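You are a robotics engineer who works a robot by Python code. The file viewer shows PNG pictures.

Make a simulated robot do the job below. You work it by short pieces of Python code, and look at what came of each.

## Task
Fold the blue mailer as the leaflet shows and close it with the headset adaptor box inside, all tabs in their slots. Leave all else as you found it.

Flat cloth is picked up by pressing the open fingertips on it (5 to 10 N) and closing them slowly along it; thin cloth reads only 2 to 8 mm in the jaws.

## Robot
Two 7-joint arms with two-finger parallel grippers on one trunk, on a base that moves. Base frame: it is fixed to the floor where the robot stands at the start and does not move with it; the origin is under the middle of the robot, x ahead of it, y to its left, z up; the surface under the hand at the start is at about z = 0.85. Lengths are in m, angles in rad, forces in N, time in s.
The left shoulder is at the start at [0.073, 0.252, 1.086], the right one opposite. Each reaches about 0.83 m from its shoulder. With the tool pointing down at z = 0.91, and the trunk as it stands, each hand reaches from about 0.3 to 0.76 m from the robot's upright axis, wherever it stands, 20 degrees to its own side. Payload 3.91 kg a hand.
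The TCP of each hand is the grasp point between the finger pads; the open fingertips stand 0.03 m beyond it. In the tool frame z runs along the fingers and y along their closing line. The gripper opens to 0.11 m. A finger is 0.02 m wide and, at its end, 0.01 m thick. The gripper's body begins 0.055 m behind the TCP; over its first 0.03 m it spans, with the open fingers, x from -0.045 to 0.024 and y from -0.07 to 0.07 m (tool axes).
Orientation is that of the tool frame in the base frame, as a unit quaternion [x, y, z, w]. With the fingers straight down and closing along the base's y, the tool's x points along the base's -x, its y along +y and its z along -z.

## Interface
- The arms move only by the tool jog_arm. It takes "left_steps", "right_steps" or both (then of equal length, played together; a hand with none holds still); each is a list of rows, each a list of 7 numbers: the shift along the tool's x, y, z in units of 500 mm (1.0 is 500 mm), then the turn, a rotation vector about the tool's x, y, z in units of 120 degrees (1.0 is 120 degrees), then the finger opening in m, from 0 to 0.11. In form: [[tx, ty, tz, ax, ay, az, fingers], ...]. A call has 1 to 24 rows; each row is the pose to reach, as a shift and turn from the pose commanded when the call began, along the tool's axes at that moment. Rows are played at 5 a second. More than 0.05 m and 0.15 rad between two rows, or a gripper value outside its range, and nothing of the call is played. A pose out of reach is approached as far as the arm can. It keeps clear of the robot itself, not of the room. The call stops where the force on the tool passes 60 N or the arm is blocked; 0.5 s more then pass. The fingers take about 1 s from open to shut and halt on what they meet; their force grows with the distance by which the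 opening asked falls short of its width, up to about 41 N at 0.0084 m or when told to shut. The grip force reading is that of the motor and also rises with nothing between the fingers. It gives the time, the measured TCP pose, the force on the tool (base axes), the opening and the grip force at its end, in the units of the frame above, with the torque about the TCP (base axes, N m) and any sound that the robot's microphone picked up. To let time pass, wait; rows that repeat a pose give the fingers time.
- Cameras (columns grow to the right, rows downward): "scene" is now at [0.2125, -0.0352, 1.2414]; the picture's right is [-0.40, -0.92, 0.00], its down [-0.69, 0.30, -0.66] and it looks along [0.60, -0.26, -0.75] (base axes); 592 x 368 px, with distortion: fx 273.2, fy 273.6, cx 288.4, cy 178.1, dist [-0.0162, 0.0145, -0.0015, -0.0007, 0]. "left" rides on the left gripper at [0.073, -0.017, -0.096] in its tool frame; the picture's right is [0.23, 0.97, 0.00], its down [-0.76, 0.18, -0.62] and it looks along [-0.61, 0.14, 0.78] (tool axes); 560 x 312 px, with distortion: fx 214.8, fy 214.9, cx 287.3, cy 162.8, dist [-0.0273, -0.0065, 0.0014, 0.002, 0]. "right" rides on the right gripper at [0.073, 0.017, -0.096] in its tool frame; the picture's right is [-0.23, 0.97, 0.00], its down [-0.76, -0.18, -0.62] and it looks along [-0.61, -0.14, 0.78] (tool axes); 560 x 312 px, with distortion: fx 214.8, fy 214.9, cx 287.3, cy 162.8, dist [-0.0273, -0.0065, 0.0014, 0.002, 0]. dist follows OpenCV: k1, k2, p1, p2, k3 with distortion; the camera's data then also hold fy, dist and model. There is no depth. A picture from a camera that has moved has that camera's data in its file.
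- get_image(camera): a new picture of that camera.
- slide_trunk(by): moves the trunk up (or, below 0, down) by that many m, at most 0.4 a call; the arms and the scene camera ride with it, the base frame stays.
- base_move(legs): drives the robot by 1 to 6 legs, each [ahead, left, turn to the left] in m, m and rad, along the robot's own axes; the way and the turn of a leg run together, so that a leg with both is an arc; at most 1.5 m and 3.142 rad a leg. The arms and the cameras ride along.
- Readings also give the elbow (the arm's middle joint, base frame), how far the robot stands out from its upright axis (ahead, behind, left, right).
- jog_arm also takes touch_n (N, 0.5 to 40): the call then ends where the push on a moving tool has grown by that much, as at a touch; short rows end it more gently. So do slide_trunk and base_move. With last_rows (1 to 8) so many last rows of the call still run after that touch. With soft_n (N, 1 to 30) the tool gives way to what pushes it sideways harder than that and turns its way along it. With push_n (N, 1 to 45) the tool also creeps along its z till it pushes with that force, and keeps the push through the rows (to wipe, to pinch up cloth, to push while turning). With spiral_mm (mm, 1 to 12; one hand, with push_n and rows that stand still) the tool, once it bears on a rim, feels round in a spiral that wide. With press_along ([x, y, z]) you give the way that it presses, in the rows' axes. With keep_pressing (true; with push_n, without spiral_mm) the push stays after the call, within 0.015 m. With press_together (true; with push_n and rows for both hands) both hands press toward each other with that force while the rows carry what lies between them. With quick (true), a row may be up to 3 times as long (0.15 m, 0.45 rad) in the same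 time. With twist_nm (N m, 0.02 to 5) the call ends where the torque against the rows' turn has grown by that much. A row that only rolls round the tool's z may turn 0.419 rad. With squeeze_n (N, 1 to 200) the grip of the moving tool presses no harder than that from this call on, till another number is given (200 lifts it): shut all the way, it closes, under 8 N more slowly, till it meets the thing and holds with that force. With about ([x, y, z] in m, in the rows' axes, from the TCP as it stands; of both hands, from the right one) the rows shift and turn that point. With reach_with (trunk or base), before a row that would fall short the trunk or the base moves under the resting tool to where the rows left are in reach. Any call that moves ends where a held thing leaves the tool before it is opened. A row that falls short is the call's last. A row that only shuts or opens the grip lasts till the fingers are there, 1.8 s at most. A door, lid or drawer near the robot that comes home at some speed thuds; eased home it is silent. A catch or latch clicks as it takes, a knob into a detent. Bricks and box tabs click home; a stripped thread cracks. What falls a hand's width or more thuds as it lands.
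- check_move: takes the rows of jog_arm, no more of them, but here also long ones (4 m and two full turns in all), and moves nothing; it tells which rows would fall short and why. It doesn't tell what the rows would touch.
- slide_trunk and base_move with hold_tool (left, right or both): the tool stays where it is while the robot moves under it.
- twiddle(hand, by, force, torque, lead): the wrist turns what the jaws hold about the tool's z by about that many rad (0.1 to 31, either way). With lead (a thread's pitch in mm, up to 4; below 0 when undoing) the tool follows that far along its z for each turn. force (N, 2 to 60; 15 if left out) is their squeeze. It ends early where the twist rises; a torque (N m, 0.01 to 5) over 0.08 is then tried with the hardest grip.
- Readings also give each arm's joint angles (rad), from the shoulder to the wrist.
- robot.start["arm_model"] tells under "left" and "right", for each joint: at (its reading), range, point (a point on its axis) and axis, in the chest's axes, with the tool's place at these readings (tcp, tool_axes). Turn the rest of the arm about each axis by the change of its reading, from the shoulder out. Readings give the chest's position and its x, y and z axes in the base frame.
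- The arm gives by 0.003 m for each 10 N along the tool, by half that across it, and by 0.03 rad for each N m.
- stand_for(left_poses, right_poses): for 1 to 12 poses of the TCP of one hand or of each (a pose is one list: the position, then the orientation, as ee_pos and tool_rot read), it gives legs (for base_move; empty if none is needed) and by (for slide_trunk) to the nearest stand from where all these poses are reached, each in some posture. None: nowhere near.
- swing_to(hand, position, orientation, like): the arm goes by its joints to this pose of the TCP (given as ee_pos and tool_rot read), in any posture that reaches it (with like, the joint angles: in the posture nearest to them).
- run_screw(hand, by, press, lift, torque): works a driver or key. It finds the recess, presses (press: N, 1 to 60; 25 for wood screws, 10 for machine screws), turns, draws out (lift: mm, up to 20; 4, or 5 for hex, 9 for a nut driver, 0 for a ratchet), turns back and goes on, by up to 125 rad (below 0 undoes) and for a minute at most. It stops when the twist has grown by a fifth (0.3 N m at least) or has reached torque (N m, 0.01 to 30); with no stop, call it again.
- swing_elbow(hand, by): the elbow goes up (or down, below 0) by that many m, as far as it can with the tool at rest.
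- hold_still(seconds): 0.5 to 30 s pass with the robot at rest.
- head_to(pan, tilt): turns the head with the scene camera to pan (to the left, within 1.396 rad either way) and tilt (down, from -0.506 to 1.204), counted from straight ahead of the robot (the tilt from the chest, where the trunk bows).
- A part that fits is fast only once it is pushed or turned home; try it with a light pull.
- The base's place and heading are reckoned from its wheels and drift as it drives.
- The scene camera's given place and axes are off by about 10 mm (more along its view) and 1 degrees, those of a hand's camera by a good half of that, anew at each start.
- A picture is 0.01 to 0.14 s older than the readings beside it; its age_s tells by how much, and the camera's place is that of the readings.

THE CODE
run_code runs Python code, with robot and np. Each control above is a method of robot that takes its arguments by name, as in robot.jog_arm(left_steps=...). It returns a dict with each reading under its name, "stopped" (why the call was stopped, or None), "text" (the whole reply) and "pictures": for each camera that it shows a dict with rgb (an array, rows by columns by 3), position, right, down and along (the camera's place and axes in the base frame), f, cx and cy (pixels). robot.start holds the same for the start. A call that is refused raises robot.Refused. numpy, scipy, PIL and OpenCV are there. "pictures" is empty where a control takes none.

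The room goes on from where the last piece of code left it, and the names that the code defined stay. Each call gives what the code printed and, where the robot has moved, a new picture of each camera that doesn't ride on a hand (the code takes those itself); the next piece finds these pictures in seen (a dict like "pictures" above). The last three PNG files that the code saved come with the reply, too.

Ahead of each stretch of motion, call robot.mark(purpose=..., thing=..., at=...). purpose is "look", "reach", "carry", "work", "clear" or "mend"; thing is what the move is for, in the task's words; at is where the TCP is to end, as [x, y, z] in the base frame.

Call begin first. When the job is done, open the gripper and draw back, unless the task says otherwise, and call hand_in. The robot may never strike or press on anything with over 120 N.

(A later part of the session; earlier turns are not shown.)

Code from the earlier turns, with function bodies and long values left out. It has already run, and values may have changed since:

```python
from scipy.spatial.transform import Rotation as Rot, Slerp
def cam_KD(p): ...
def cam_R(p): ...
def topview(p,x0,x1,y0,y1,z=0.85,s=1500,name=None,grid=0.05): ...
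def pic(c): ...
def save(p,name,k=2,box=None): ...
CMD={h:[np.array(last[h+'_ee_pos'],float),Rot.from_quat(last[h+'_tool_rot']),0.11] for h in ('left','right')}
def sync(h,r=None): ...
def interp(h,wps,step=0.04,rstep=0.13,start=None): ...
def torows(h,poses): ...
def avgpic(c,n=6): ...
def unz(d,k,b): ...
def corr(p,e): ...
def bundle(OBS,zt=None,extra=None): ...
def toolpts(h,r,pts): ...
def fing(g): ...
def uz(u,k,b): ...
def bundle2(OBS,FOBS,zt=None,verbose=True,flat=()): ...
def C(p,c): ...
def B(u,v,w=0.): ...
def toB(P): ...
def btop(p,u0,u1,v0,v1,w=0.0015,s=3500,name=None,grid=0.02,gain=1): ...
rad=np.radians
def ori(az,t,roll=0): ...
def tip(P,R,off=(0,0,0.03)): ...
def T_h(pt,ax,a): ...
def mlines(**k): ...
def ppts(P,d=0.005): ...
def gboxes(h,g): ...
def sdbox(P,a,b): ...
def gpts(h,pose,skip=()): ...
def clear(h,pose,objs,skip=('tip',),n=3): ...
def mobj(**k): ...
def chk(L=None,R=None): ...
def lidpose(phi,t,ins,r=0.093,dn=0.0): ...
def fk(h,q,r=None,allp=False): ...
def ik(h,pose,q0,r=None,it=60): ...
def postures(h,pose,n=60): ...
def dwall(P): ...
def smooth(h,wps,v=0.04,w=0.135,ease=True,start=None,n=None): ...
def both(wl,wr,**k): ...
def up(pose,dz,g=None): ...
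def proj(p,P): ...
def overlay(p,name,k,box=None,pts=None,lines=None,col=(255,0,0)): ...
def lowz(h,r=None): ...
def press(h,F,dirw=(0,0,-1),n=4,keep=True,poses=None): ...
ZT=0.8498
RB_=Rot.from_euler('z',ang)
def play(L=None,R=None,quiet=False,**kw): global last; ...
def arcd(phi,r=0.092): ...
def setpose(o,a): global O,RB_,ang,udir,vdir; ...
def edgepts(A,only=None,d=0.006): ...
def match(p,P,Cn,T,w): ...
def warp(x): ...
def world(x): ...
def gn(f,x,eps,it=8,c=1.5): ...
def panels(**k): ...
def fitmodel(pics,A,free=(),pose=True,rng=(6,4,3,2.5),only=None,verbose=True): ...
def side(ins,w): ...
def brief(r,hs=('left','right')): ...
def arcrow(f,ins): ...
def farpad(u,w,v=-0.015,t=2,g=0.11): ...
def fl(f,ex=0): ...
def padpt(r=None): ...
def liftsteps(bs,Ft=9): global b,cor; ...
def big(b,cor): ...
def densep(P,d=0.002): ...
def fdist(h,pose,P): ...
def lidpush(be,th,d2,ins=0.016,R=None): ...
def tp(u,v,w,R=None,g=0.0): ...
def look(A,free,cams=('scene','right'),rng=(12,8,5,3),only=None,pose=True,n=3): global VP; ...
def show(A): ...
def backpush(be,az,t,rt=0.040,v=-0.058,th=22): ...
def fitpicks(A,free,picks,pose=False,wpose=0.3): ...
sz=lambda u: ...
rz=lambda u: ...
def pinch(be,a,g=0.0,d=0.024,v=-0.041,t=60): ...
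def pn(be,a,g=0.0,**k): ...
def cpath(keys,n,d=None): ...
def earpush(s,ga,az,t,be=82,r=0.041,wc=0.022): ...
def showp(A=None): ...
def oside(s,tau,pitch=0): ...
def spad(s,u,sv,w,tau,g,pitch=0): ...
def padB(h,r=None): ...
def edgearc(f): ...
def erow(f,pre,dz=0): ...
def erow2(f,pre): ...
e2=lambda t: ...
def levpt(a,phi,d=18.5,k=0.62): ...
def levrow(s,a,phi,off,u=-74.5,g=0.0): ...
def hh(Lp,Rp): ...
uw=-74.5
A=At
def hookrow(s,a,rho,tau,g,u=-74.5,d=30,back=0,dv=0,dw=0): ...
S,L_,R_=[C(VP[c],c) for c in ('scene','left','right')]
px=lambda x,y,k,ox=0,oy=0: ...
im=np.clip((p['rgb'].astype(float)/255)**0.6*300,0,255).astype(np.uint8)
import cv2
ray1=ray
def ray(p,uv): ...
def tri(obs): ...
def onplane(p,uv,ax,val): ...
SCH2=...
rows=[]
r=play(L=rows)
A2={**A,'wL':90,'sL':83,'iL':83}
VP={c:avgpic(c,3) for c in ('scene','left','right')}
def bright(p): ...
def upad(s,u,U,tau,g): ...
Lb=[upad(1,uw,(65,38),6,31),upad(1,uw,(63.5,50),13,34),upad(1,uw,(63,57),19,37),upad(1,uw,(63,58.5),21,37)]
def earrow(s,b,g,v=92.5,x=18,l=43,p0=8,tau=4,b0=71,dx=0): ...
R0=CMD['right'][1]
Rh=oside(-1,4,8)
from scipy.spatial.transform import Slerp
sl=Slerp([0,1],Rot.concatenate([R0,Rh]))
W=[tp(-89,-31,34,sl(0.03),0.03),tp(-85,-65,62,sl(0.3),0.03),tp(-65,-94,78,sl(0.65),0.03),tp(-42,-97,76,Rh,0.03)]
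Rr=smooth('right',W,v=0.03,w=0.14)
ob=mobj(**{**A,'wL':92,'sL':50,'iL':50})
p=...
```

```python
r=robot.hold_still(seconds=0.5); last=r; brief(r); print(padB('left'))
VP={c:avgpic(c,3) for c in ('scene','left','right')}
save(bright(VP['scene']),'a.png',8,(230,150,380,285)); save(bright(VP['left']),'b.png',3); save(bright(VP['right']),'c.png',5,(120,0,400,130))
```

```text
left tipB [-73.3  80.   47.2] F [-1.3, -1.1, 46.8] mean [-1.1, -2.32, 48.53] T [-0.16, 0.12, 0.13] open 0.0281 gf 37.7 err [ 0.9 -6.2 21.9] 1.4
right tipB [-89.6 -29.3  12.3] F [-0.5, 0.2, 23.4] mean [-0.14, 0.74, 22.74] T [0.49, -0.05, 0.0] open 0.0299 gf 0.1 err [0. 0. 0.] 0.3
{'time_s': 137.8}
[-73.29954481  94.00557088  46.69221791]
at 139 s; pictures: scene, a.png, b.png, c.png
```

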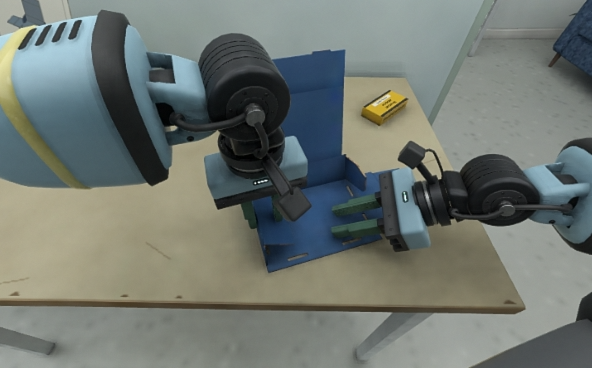

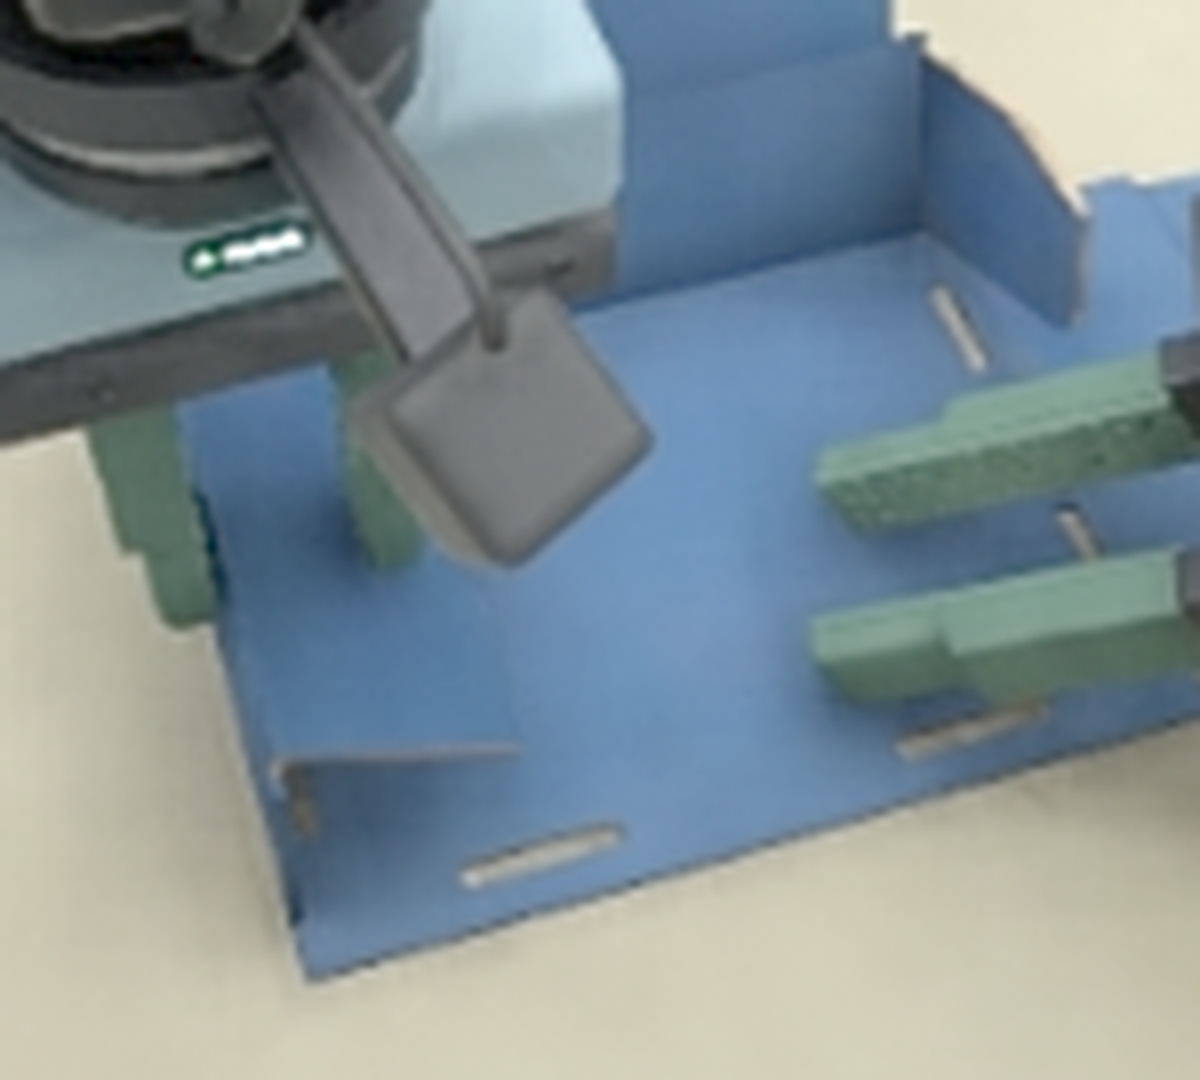

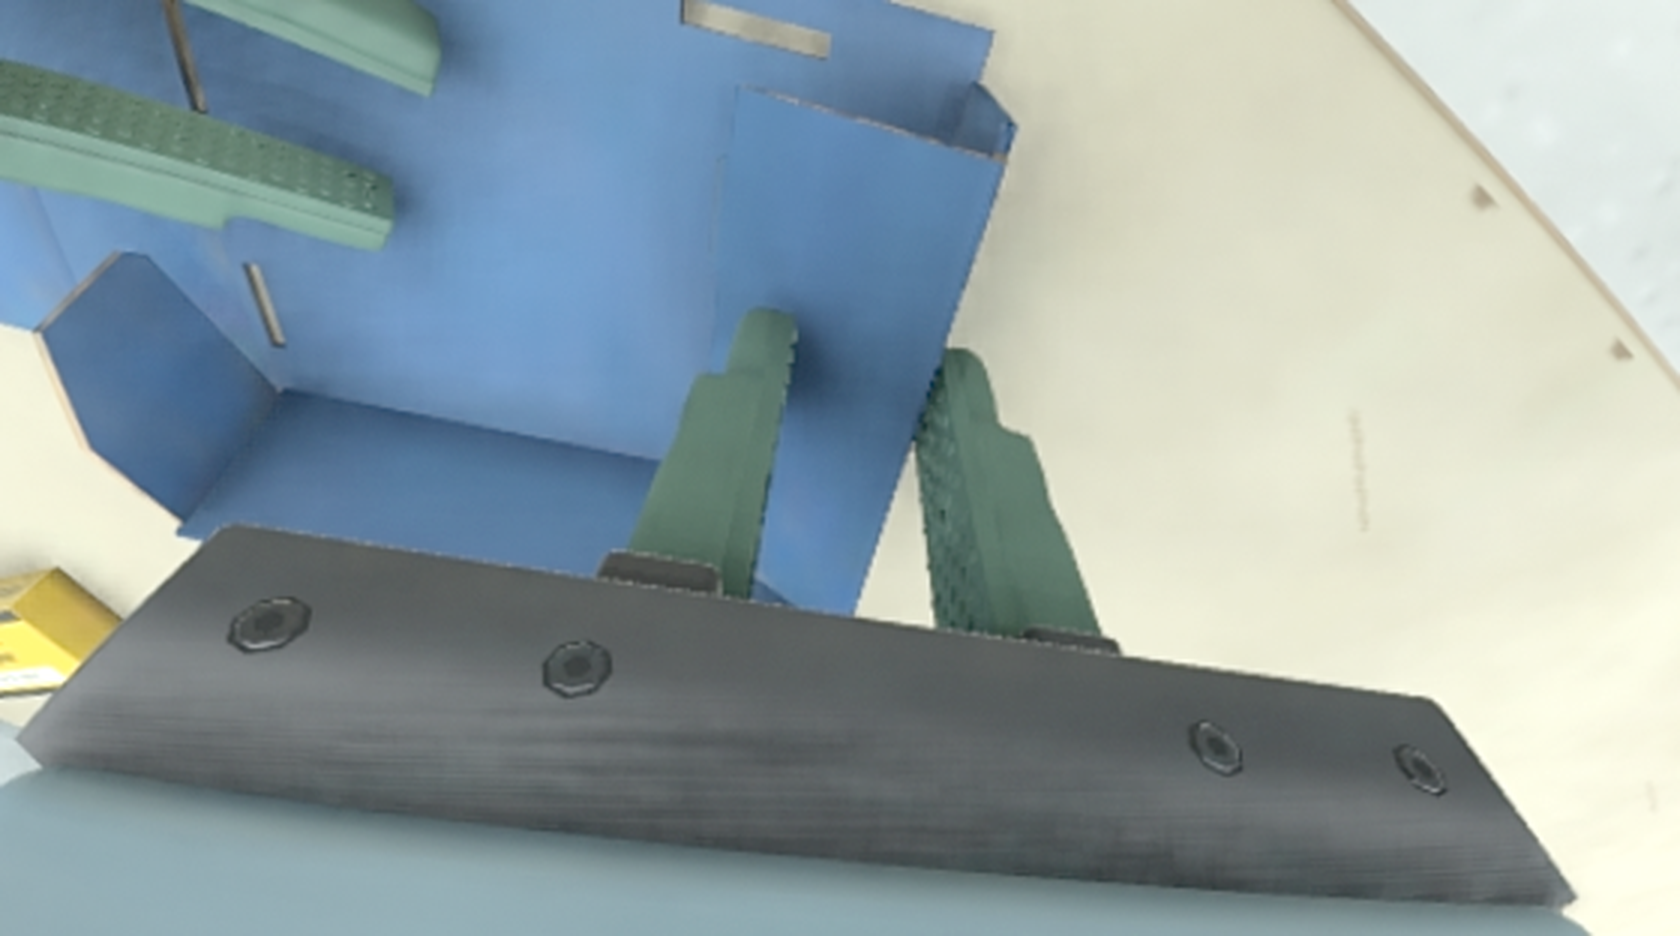

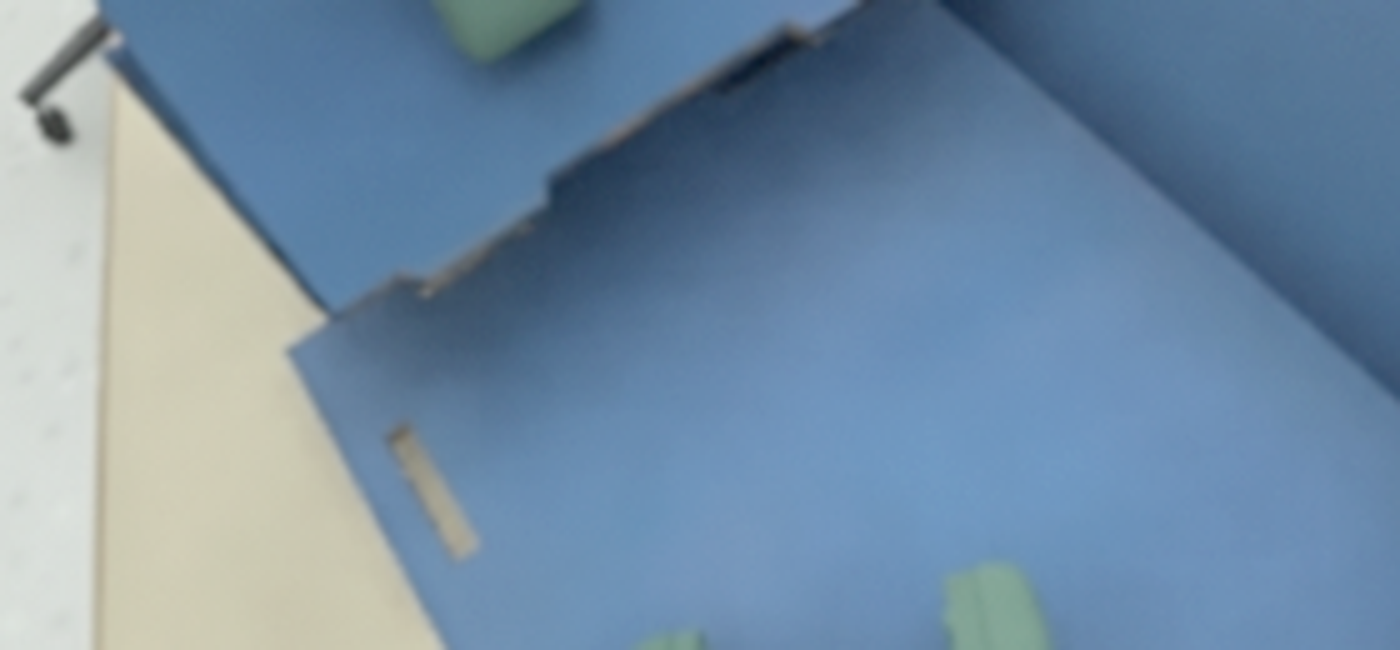

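```python
Lb=[upad(1,uw,(67,37),6,30),upad(1,uw,(65,48),13,33.5),upad(1,uw,(64,54),18,37),upad(1,uw,(64,55),19,37)]
sync('right'); Rr=smooth('right',W,v=0.03,w=0.14)
robot.mark(purpose='mend',thing='blue mailer: back wall (by its right ear)',at=Rr[-1][0].tolist())
r=play(L=Lb,R=Rr); sync('right'); print(padB('left'))
A2={**A,'wL':90,'sL':50,'iL':50,'back':73}
A=look(A2,('back','earR','wL','iL'),cams=('scene','left','right'),rng=(8,5,3),pose=True)
```

```text
left tipB [-72.1  79.   46.2] F [0.7, -0.6, 1.9] mean None T [-0.06, 0.01, 0.0] open 0.0374 gf 0.4 err [ 2.2 -2.4 -2.8] 0.4
right tipB [-38.  -98.5  63.1] F [0.0, 0.3, 0.6] mean None T [0.01, 0.01, -0.01] open 0.03 gf 0.1 err [  4.4  -0.7 -12.8] 1.8
{'time_s': 143.3}
[-72.13171232  96.61926868  40.01600803]
fit d(mm,mm,deg) [ 0.94 -0.89 -0.01] {'back': 76.1, 'earR': 80.5, 'wL': 85.8, 'iL': 42.1} n [160, 91, 59] rms 1.2 O [ 0.5092 -0.1492  0.8498] -1.51
at 143 s; pictures: scene, a.png, b.png, c.png
```

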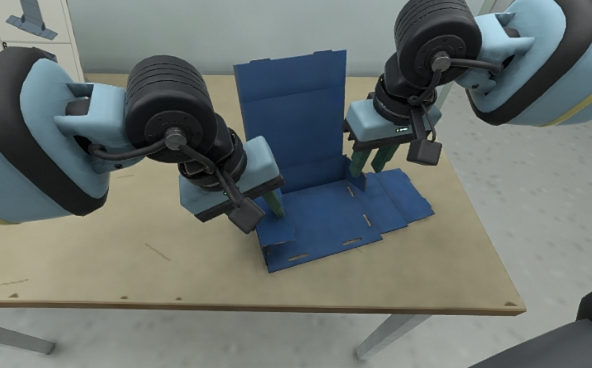

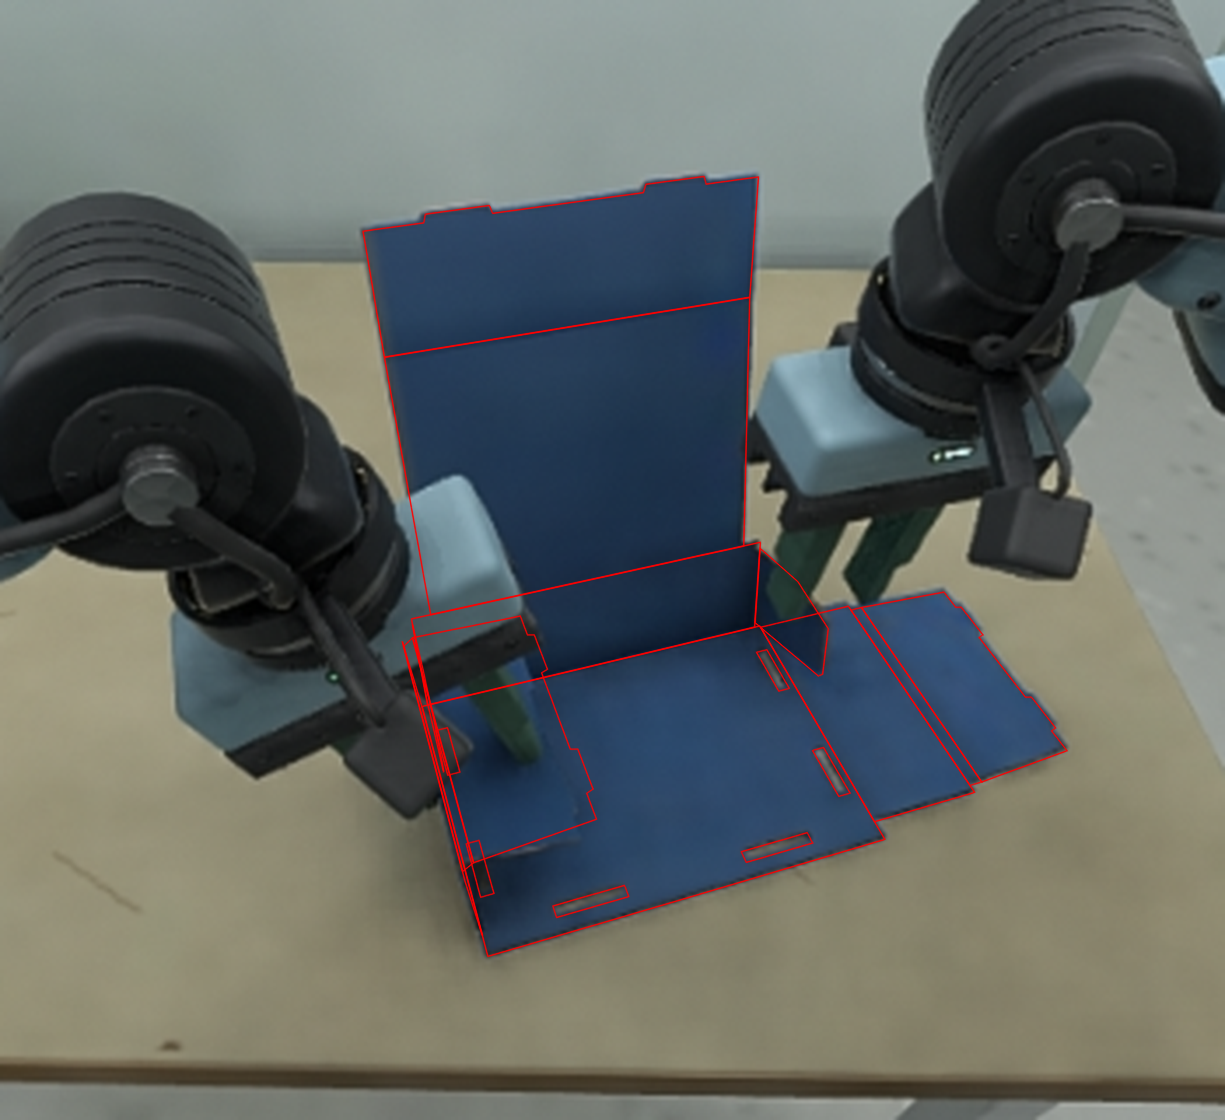

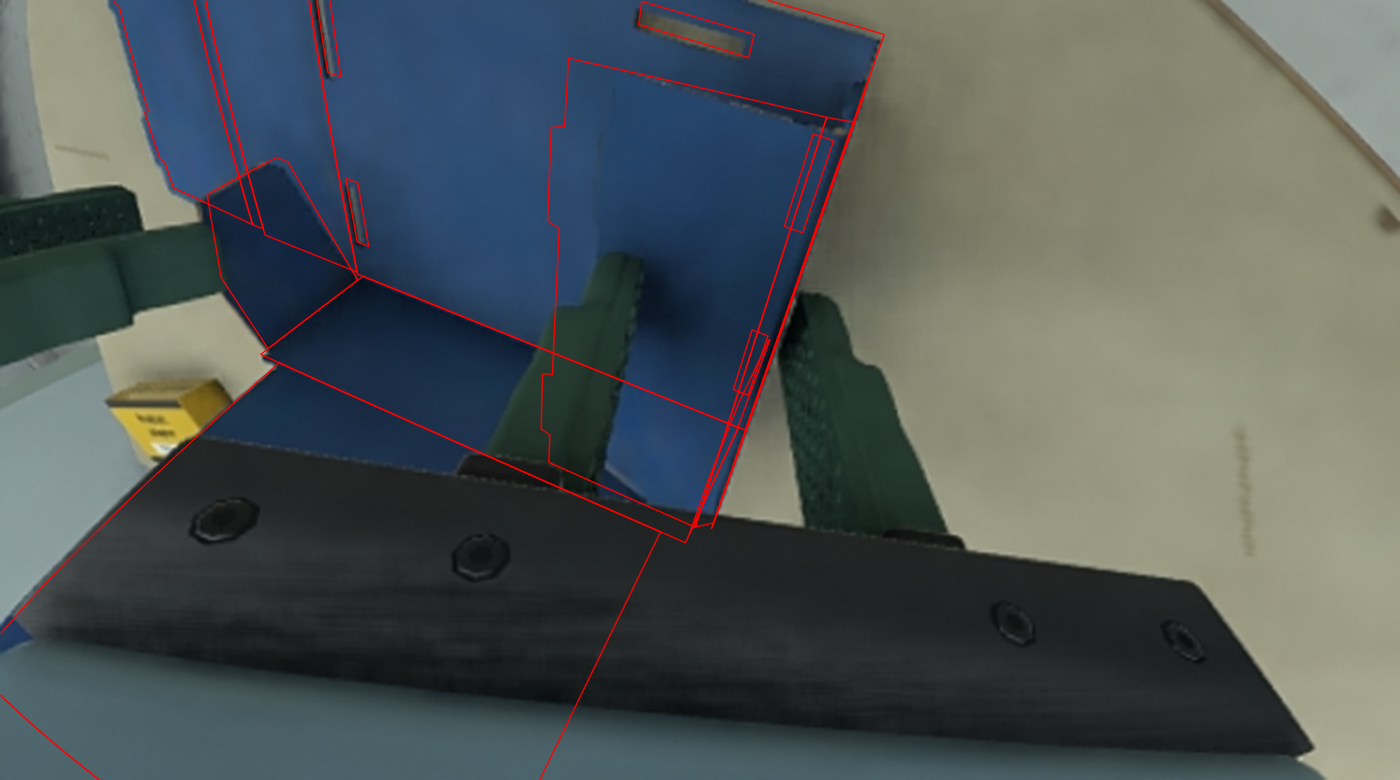

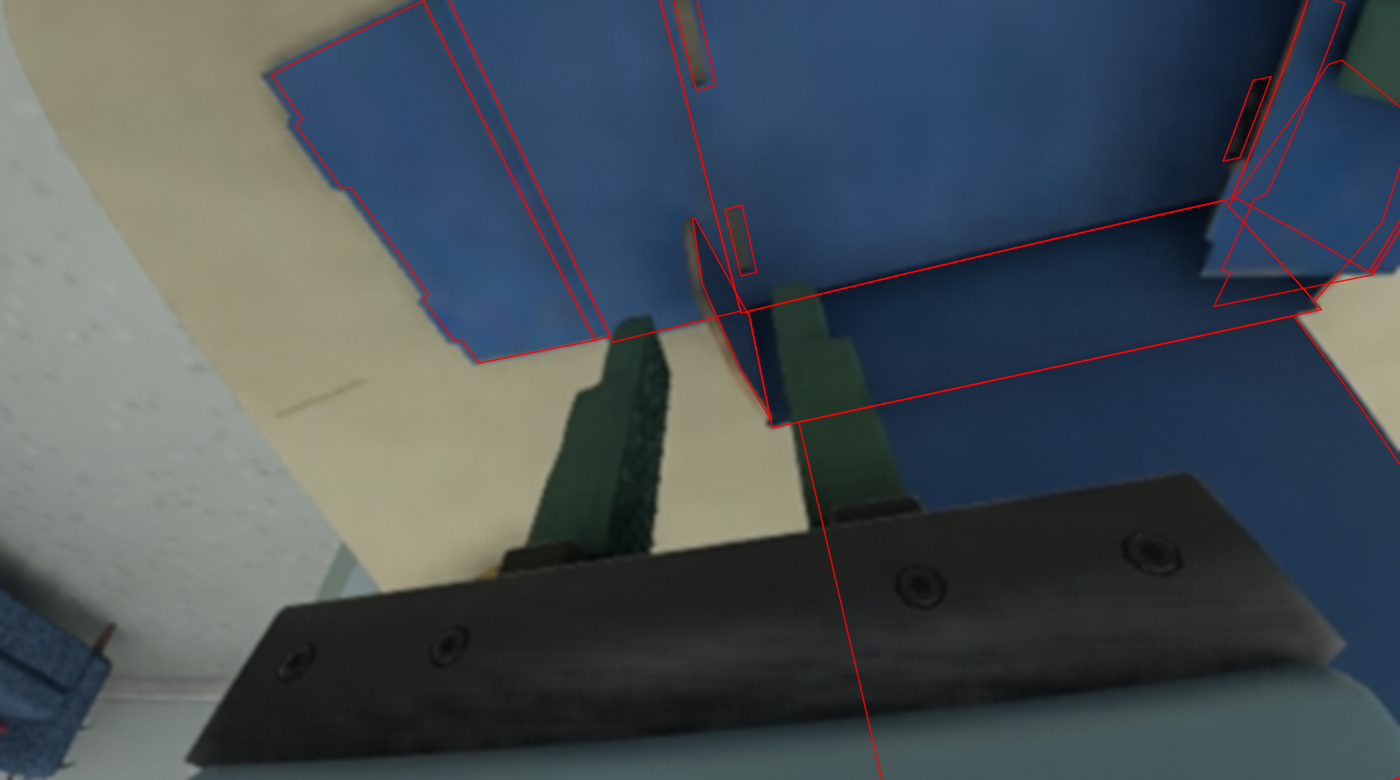

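```python
sync('left')
ek=dict(b0=76,p0=8)
rows=smooth('right',[earrow(-1,76,0.03,v=96,dx=14,**ek),earrow(-1,76,0.022,v=94,**ek)],v=0.016)+[earrow(-1,76,0.01,v=92,**ek),earrow(-1,76,0.0,v=91,**ek),earrow(-1,76,0.0,v=91,**ek),earrow(-1,76,0.0,v=91,**ek)]
robot.mark(purpose='mend',thing='blue mailer: back wall (by its right ear)',at=earrow(-1,87,0,v=91,**ek)[0].tolist())
r=play(R=rows,squeeze_n=20)
if r['right_opening']<0.005 and np.linalg.norm(r['right_wrist_force'])<10:
    r=play(R=[earrow(-1,b,0.0,v=91,**ek) for b in (78,81,84,87)]); brief(r,('left',))
A2={**A,'wL':87,'sL':55,'iL':58,'back':87,'earR':89}
A=look(A2,('back','lid'),cams=('scene','left','right'),rng=(8,5,3),pose=True)
```

```text
right tipB [-38.9 -90.   31.4] F [0.1, -1.3, 1.1] mean [0.41, 0.01, 0.45] T [-0.29, -0.04, 0.11] open 0.0037 gf 14.1 err [-0.4  1.   2.6] 0.4
{'time_s': 145.2}
right tipB [-42.2 -90.6  22.5] F [0.2, -0.7, 2.1] mean None T [-0.32, -0.13, 0.0] open 0.0021 gf 20.3 err [0.7 0.6 1.3] 0.4
{'time_s': 146.5}
left tipB [-73.4  80.3  46.6] F [-0.3, 0.1, 1.6] mean None T [-0.01, 0.02, 0.01] open 0.0368 gf 1.0 err [-0.2  0.5  0.4] 0.1
{'time_s': 146.5}
fit d(mm,mm,deg) [ 0.82 -0.84 -0.53] {'back': 95.7, 'lid': -17.8} n [87, 88, 42] rms 1.5 O [ 0.5101 -0.15    0.8498] -2.04
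at 147 s; pictures: scene, a.png, b.png, c.png
```

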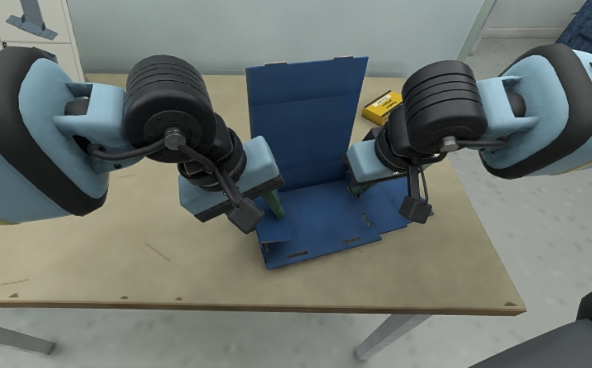

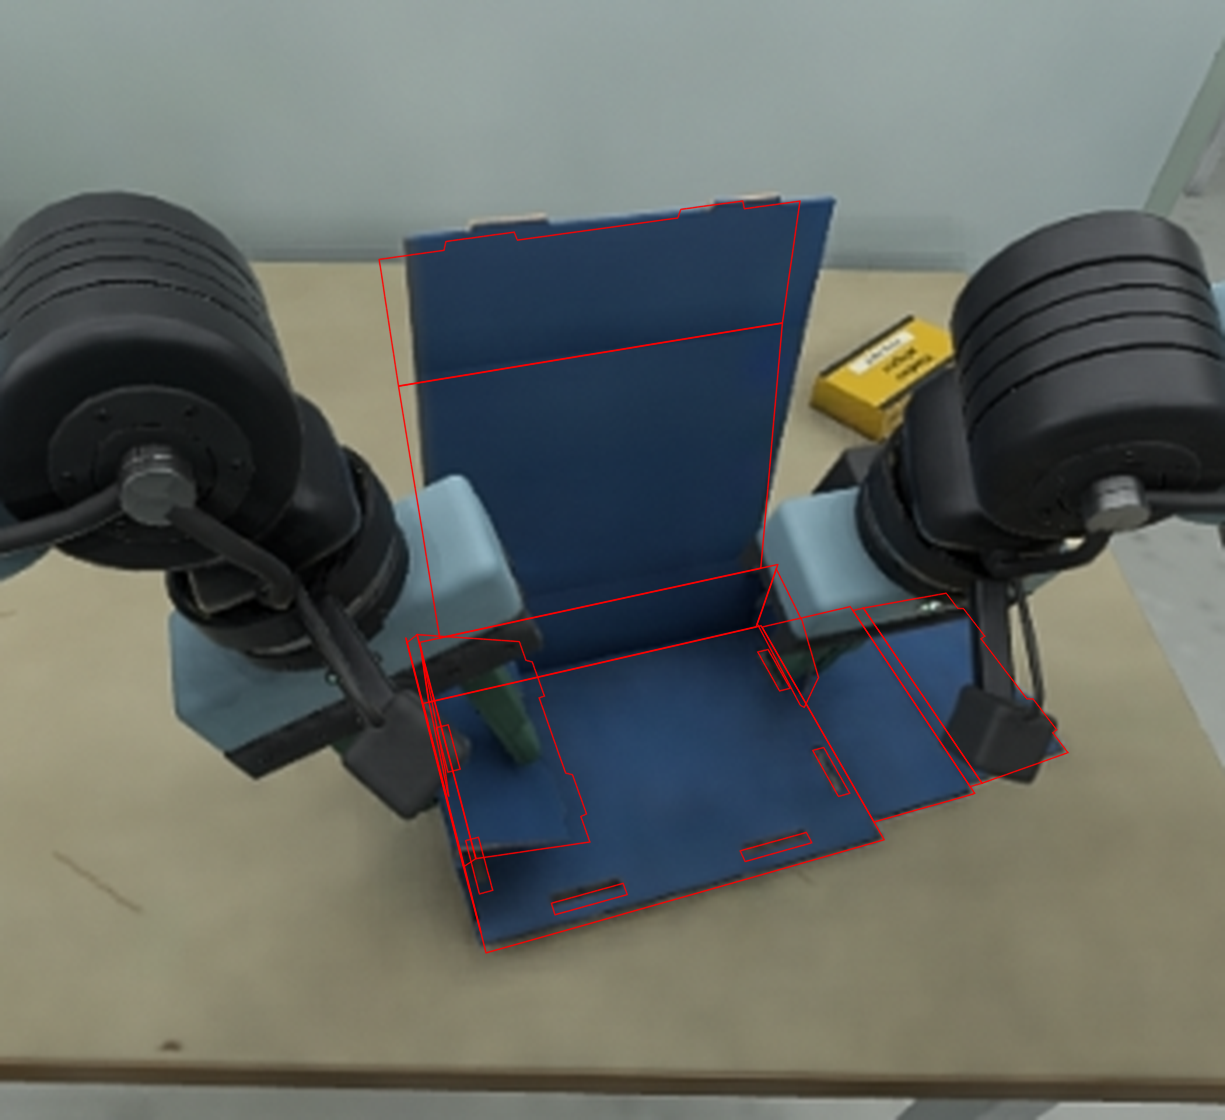

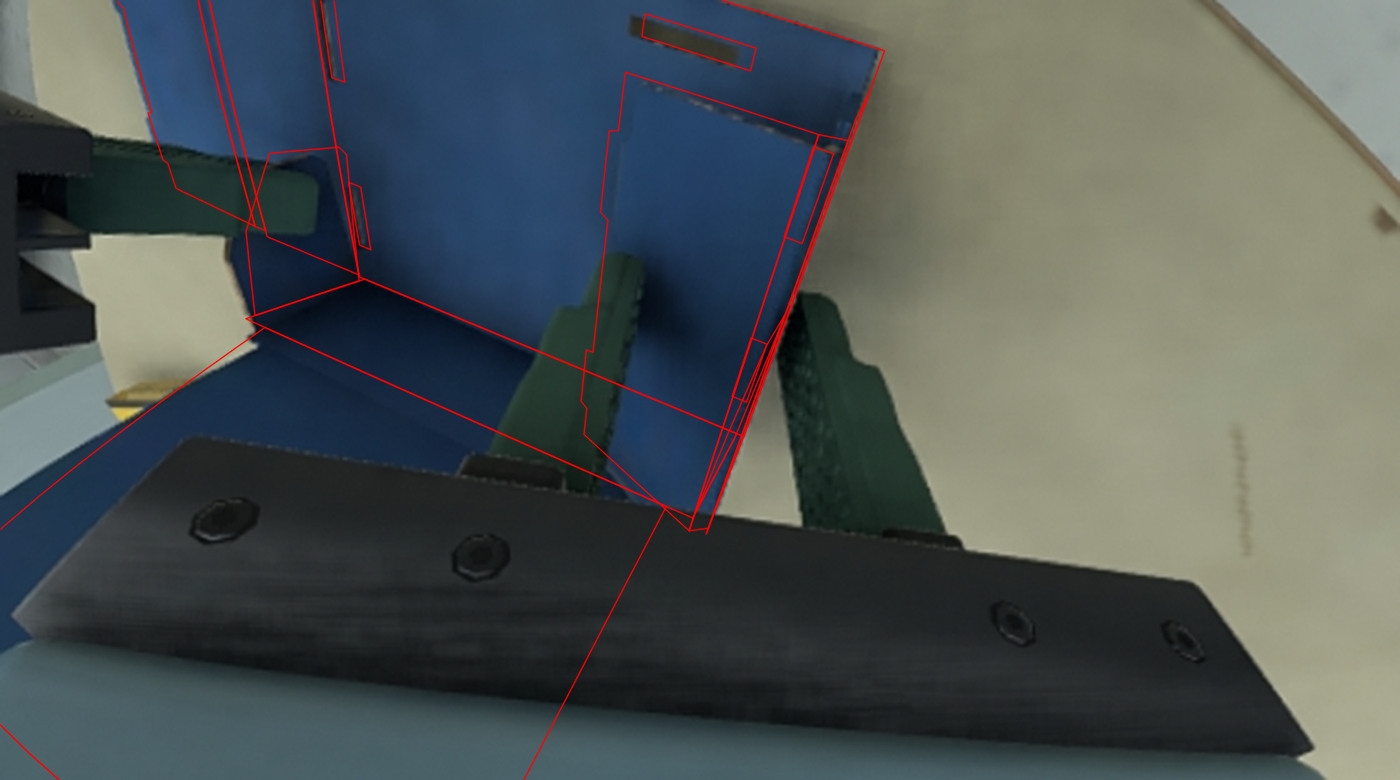

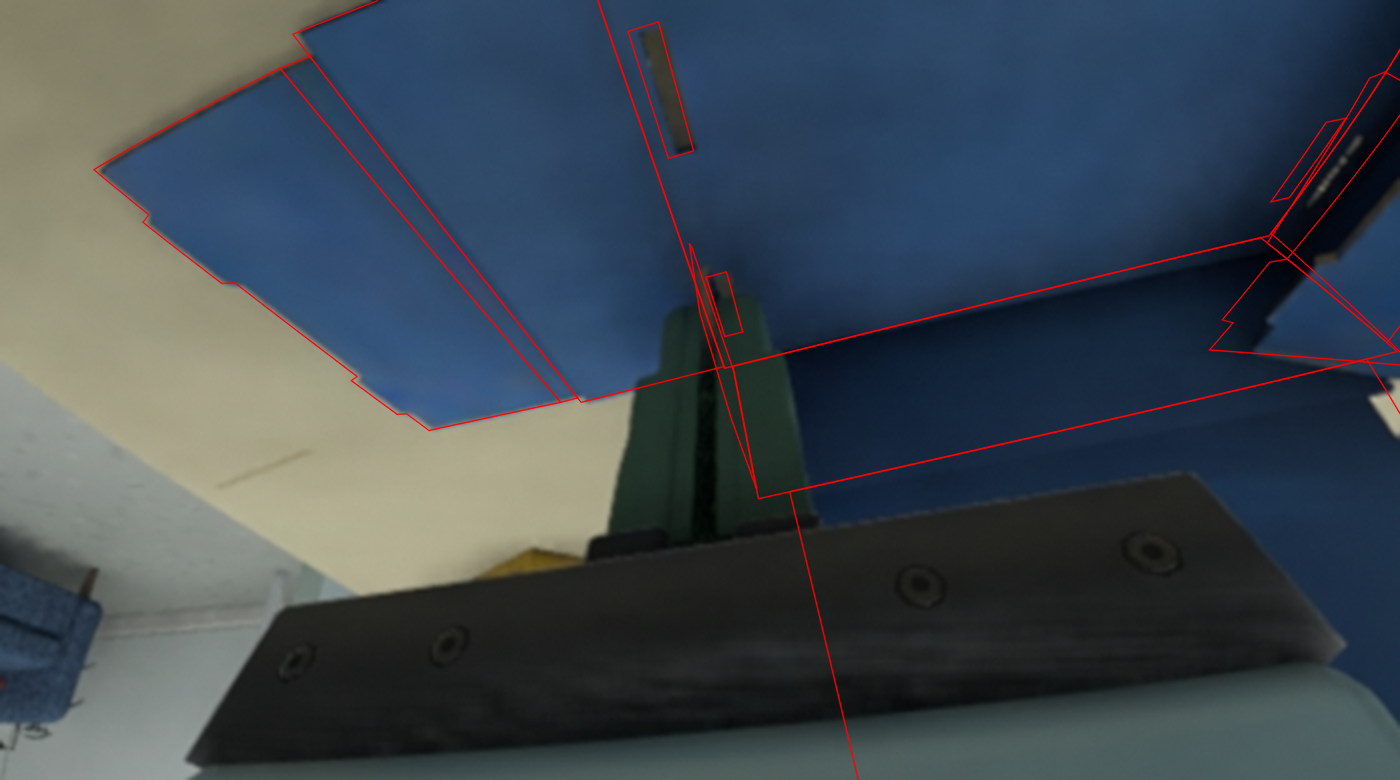

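```python
setpose(np.array([0.5092,-0.1492,ZT]),rad(-1.51)); A.update(back=87,lid=-3,earR=89,earL=89)
ek=dict(b0=76,p0=8)
robot.mark(purpose='mend',thing='blue mailer: back wall (by its right ear)',at=earrow(-1,87,0,v=91,tau=0,**ek)[0].tolist())
r=play(R=[earrow(-1,87,0.0,v=91,tau=t,**ek) for t in (2,0)])
def hook2(s,a,rho,tau,u=-74.5,d=28.5,slack=0.0,**k):
    _,i=hookrow(s,a,rho,tau,0,u=u,d=d,**k); g_=(-i[4]+slack)/(e2(-tau)@e2(a-90))
    return hookrow(s,a,rho,tau,g_,u=u,d=d,**k)
SCH2=[(87,121,16),(87.5,131,12),(88,141,8),(88.5,150,5),(89,158,2.5),(89.5,165,1)]
rows=[]
for a,rho,tau in SCH2:
    p,i=hook2(1,a,rho,tau,slack=0.7); rows.append(p); print(a,rho,i,round(p[2]*1000,1))
robot.mark(purpose='work',thing='blue mailer: left inner wall',at=rows[-1][0].tolist())
r=play(L=rows,touch_n=18); brief(r,('right',)); print(padB('left'))
VP={c:avgpic(c,3) for c in ('scene','left','right')}
save(bright(VP['scene']),'a.png',6,(210,130,420,295)); save(bright(VP['left']),'b.png',2.5); save(bright(VP['right']),'c.png',2.5)
```

```text
right tipB [-42.2 -89.9  22.8] F [0.3, 0.3, 2.7] mean None T [0.13, -0.11, -0.03] open 0.002 gf 19.2 err [0.7 0.9 1.5] 0.6
{'time_s': 147.2}
87 121 [65.2 45.4 97.  36.3  0.7] 33.1
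87.5 131 [67.1 40.4 96.7 34.2  0.7] 30.2
88 141 [69.9 36.  96.3 32.3  0.7] 26.6
88.5 150 [72.9 32.6 96.  30.5  0.7] 23.1
89 158 [76.  30.  95.7 29.1  0.7] 19.7
89.5 165 [79.  28.2 95.4 27.9  0.7] 16.5
left tipB [-75.5  85.1  32.1] F [1.8, -2.7, 8.1] mean None T [-0.15, -0.05, 0.05] open 0.0177 gf 5.4 err [-1.1 -2.   4. ] 0.2
{'time_s': 148.9}
right tipB [-42.6 -90.4  22.7] F [-1.6, 1.0, 0.1] mean None T [-0.1, -0.35, 0.09] open 0.002 gf 19.5 err [0.3 0.5 1.4] 0.3
{'time_s': 148.9}
[-75.52052036  93.98718702  31.92933618]
at 150 s; pictures: scene, a.png, b.png, c.png
```

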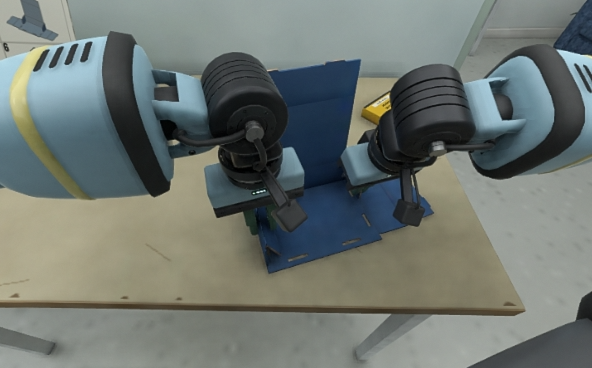

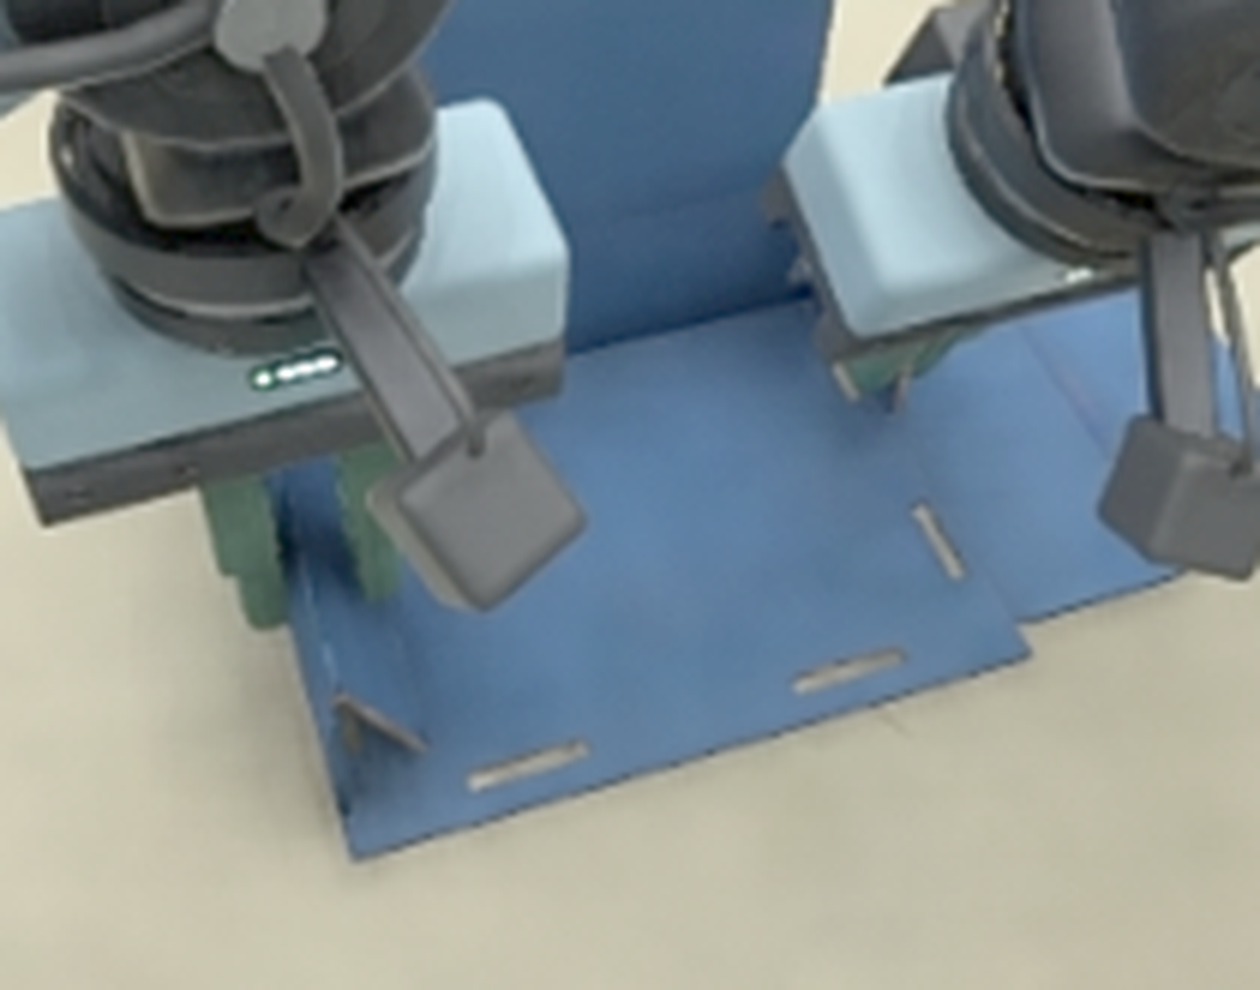

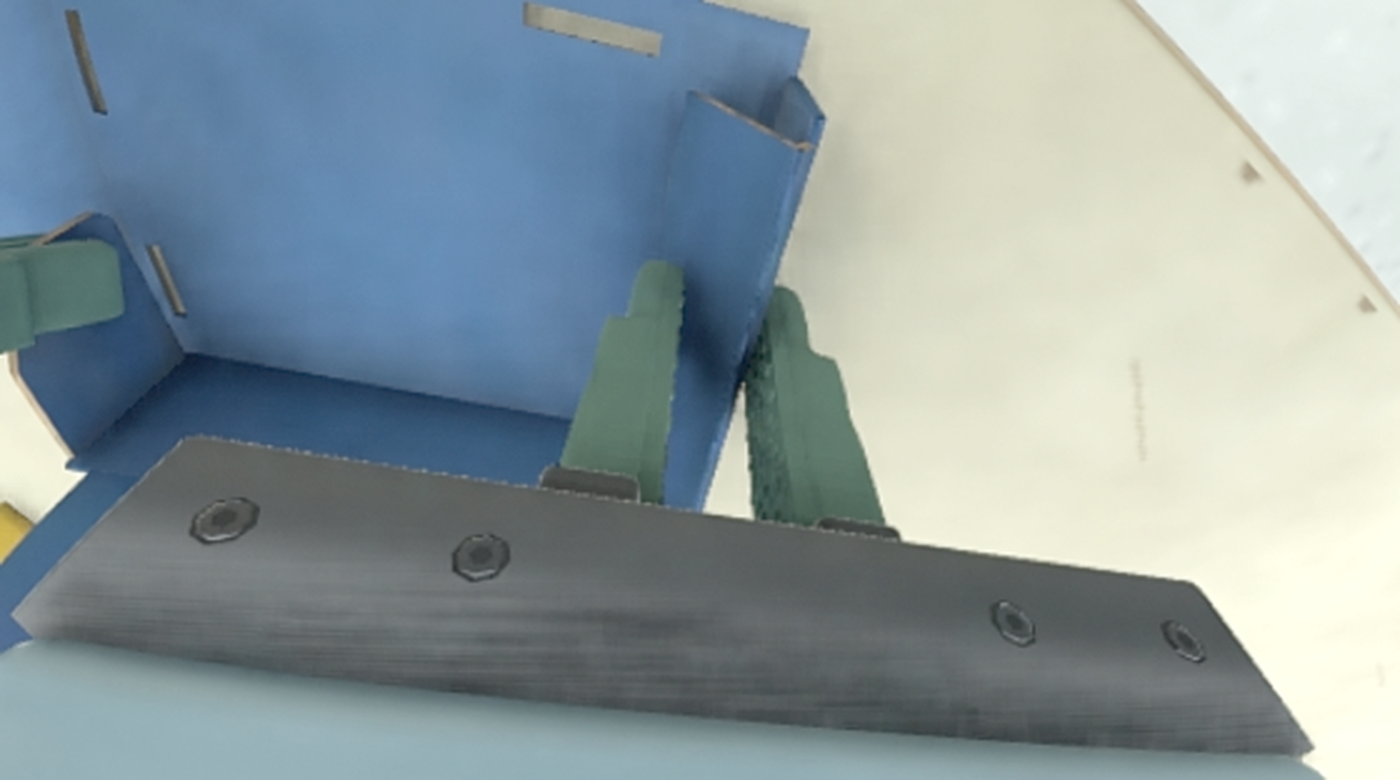

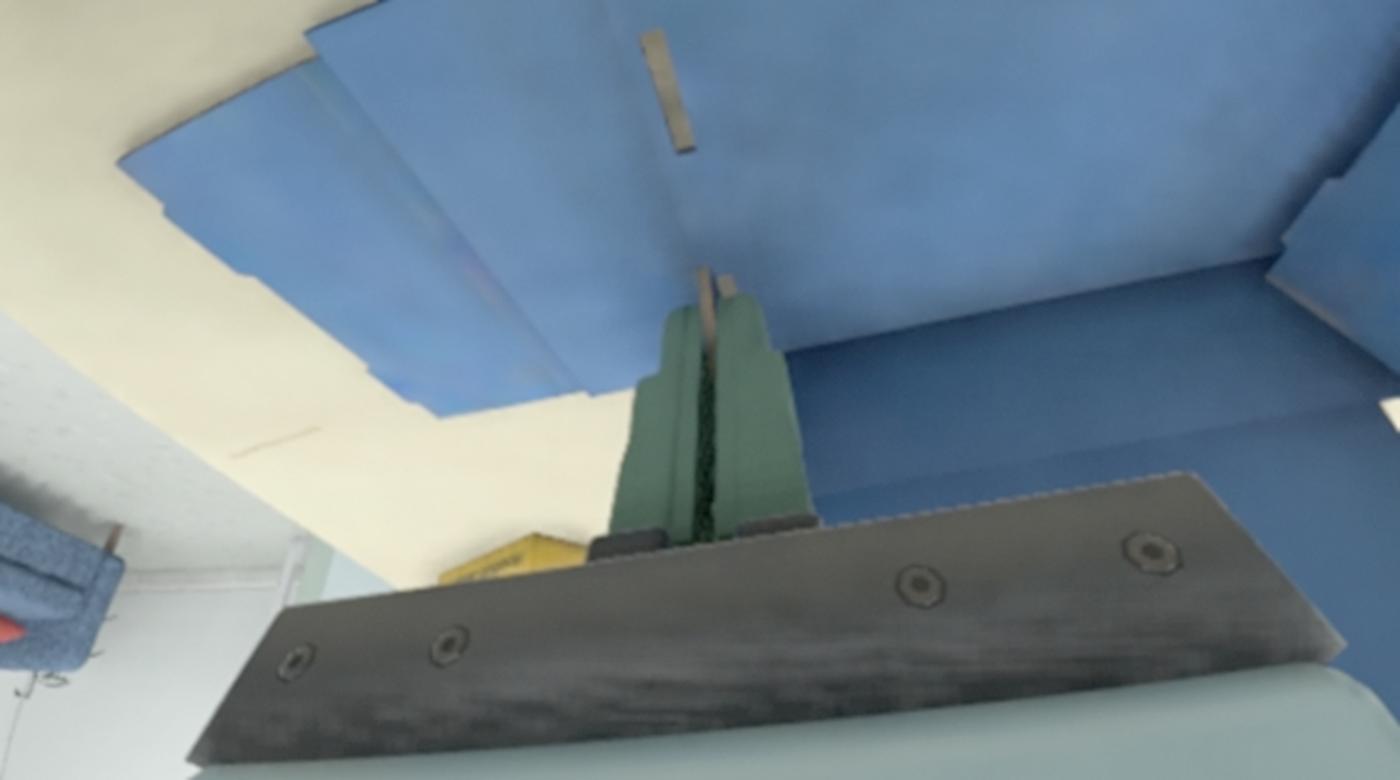

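```python
def ctr(s,u,v,w,g,tau=0,pitch=0):
    R=oside(s,tau,pitch); return (tip(B(u/1000,s*v/1000,w/1000),R),R,g/1000)
rows=[ctr(1,uw,88.7,27.5,13),ctr(1,uw,90,27,9.5),ctr(1,uw,90.7,26.5,5),ctr(1,uw,90.7,26.5,5),ctr(1,uw,90.7,26.5,5)]
r=play(L=rows,squeeze_n=25); brief(r,('right',)); print(padB('left')); print(r['text'][-400:])
VP={c:avgpic(c,3) for c in ('scene','left','right')}
save(bright(VP['scene']),'a.png',6,(210,130,420,295)); save(bright(VP['left']),'b.png',2.5); save(bright(VP['right']),'c.png',2.5)
```

```text
left tipB [-74.1  89.2  29.8] F [3.3, -5.4, 3.9] mean [2.84, -5.74, 5.14] T [-0.1, -0.13, 0.1] open 0.0139 gf 21.0 err [ 0.3 -1.3  3.3] 0.4
{'time_s': 150.7}
right tipB [-43.2 -88.9  22.9] F [-3.1, 3.7, 0.3] mean [-2.99, 3.92, 0.1] T [-0.04, -0.26, 0.19] open 0.0023 gf 19.3 err [-0.3  1.8  1.6] 0.7
{'time_s': 150.7}
[-74.04724253  96.14764713  29.75947767]
1.864]
right_elbow: [0.2694, -0.5222, 1.0637]
left joints allow a turn about the tool's z of: [1.396, -4.887]
trunk travel left (down, up): [-0.352, 0.162]
robot x, y, heading: [-0.0011, 0.0026, -0.0]
stands out: [0.49, 0.305, 0.318, 0.587]
chest position: [0.0547, -0.0005, 1.1001]
chest axes: [[0.8617, 0.0001, -0.5074], [0.0, 1.0, 0.0001], [0.5074, -0.0001, 0.8617]]
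head pan, tilt: [-0.332, 0.88]
at 152 s; pictures: scene, a.png, b.png, c.png
```

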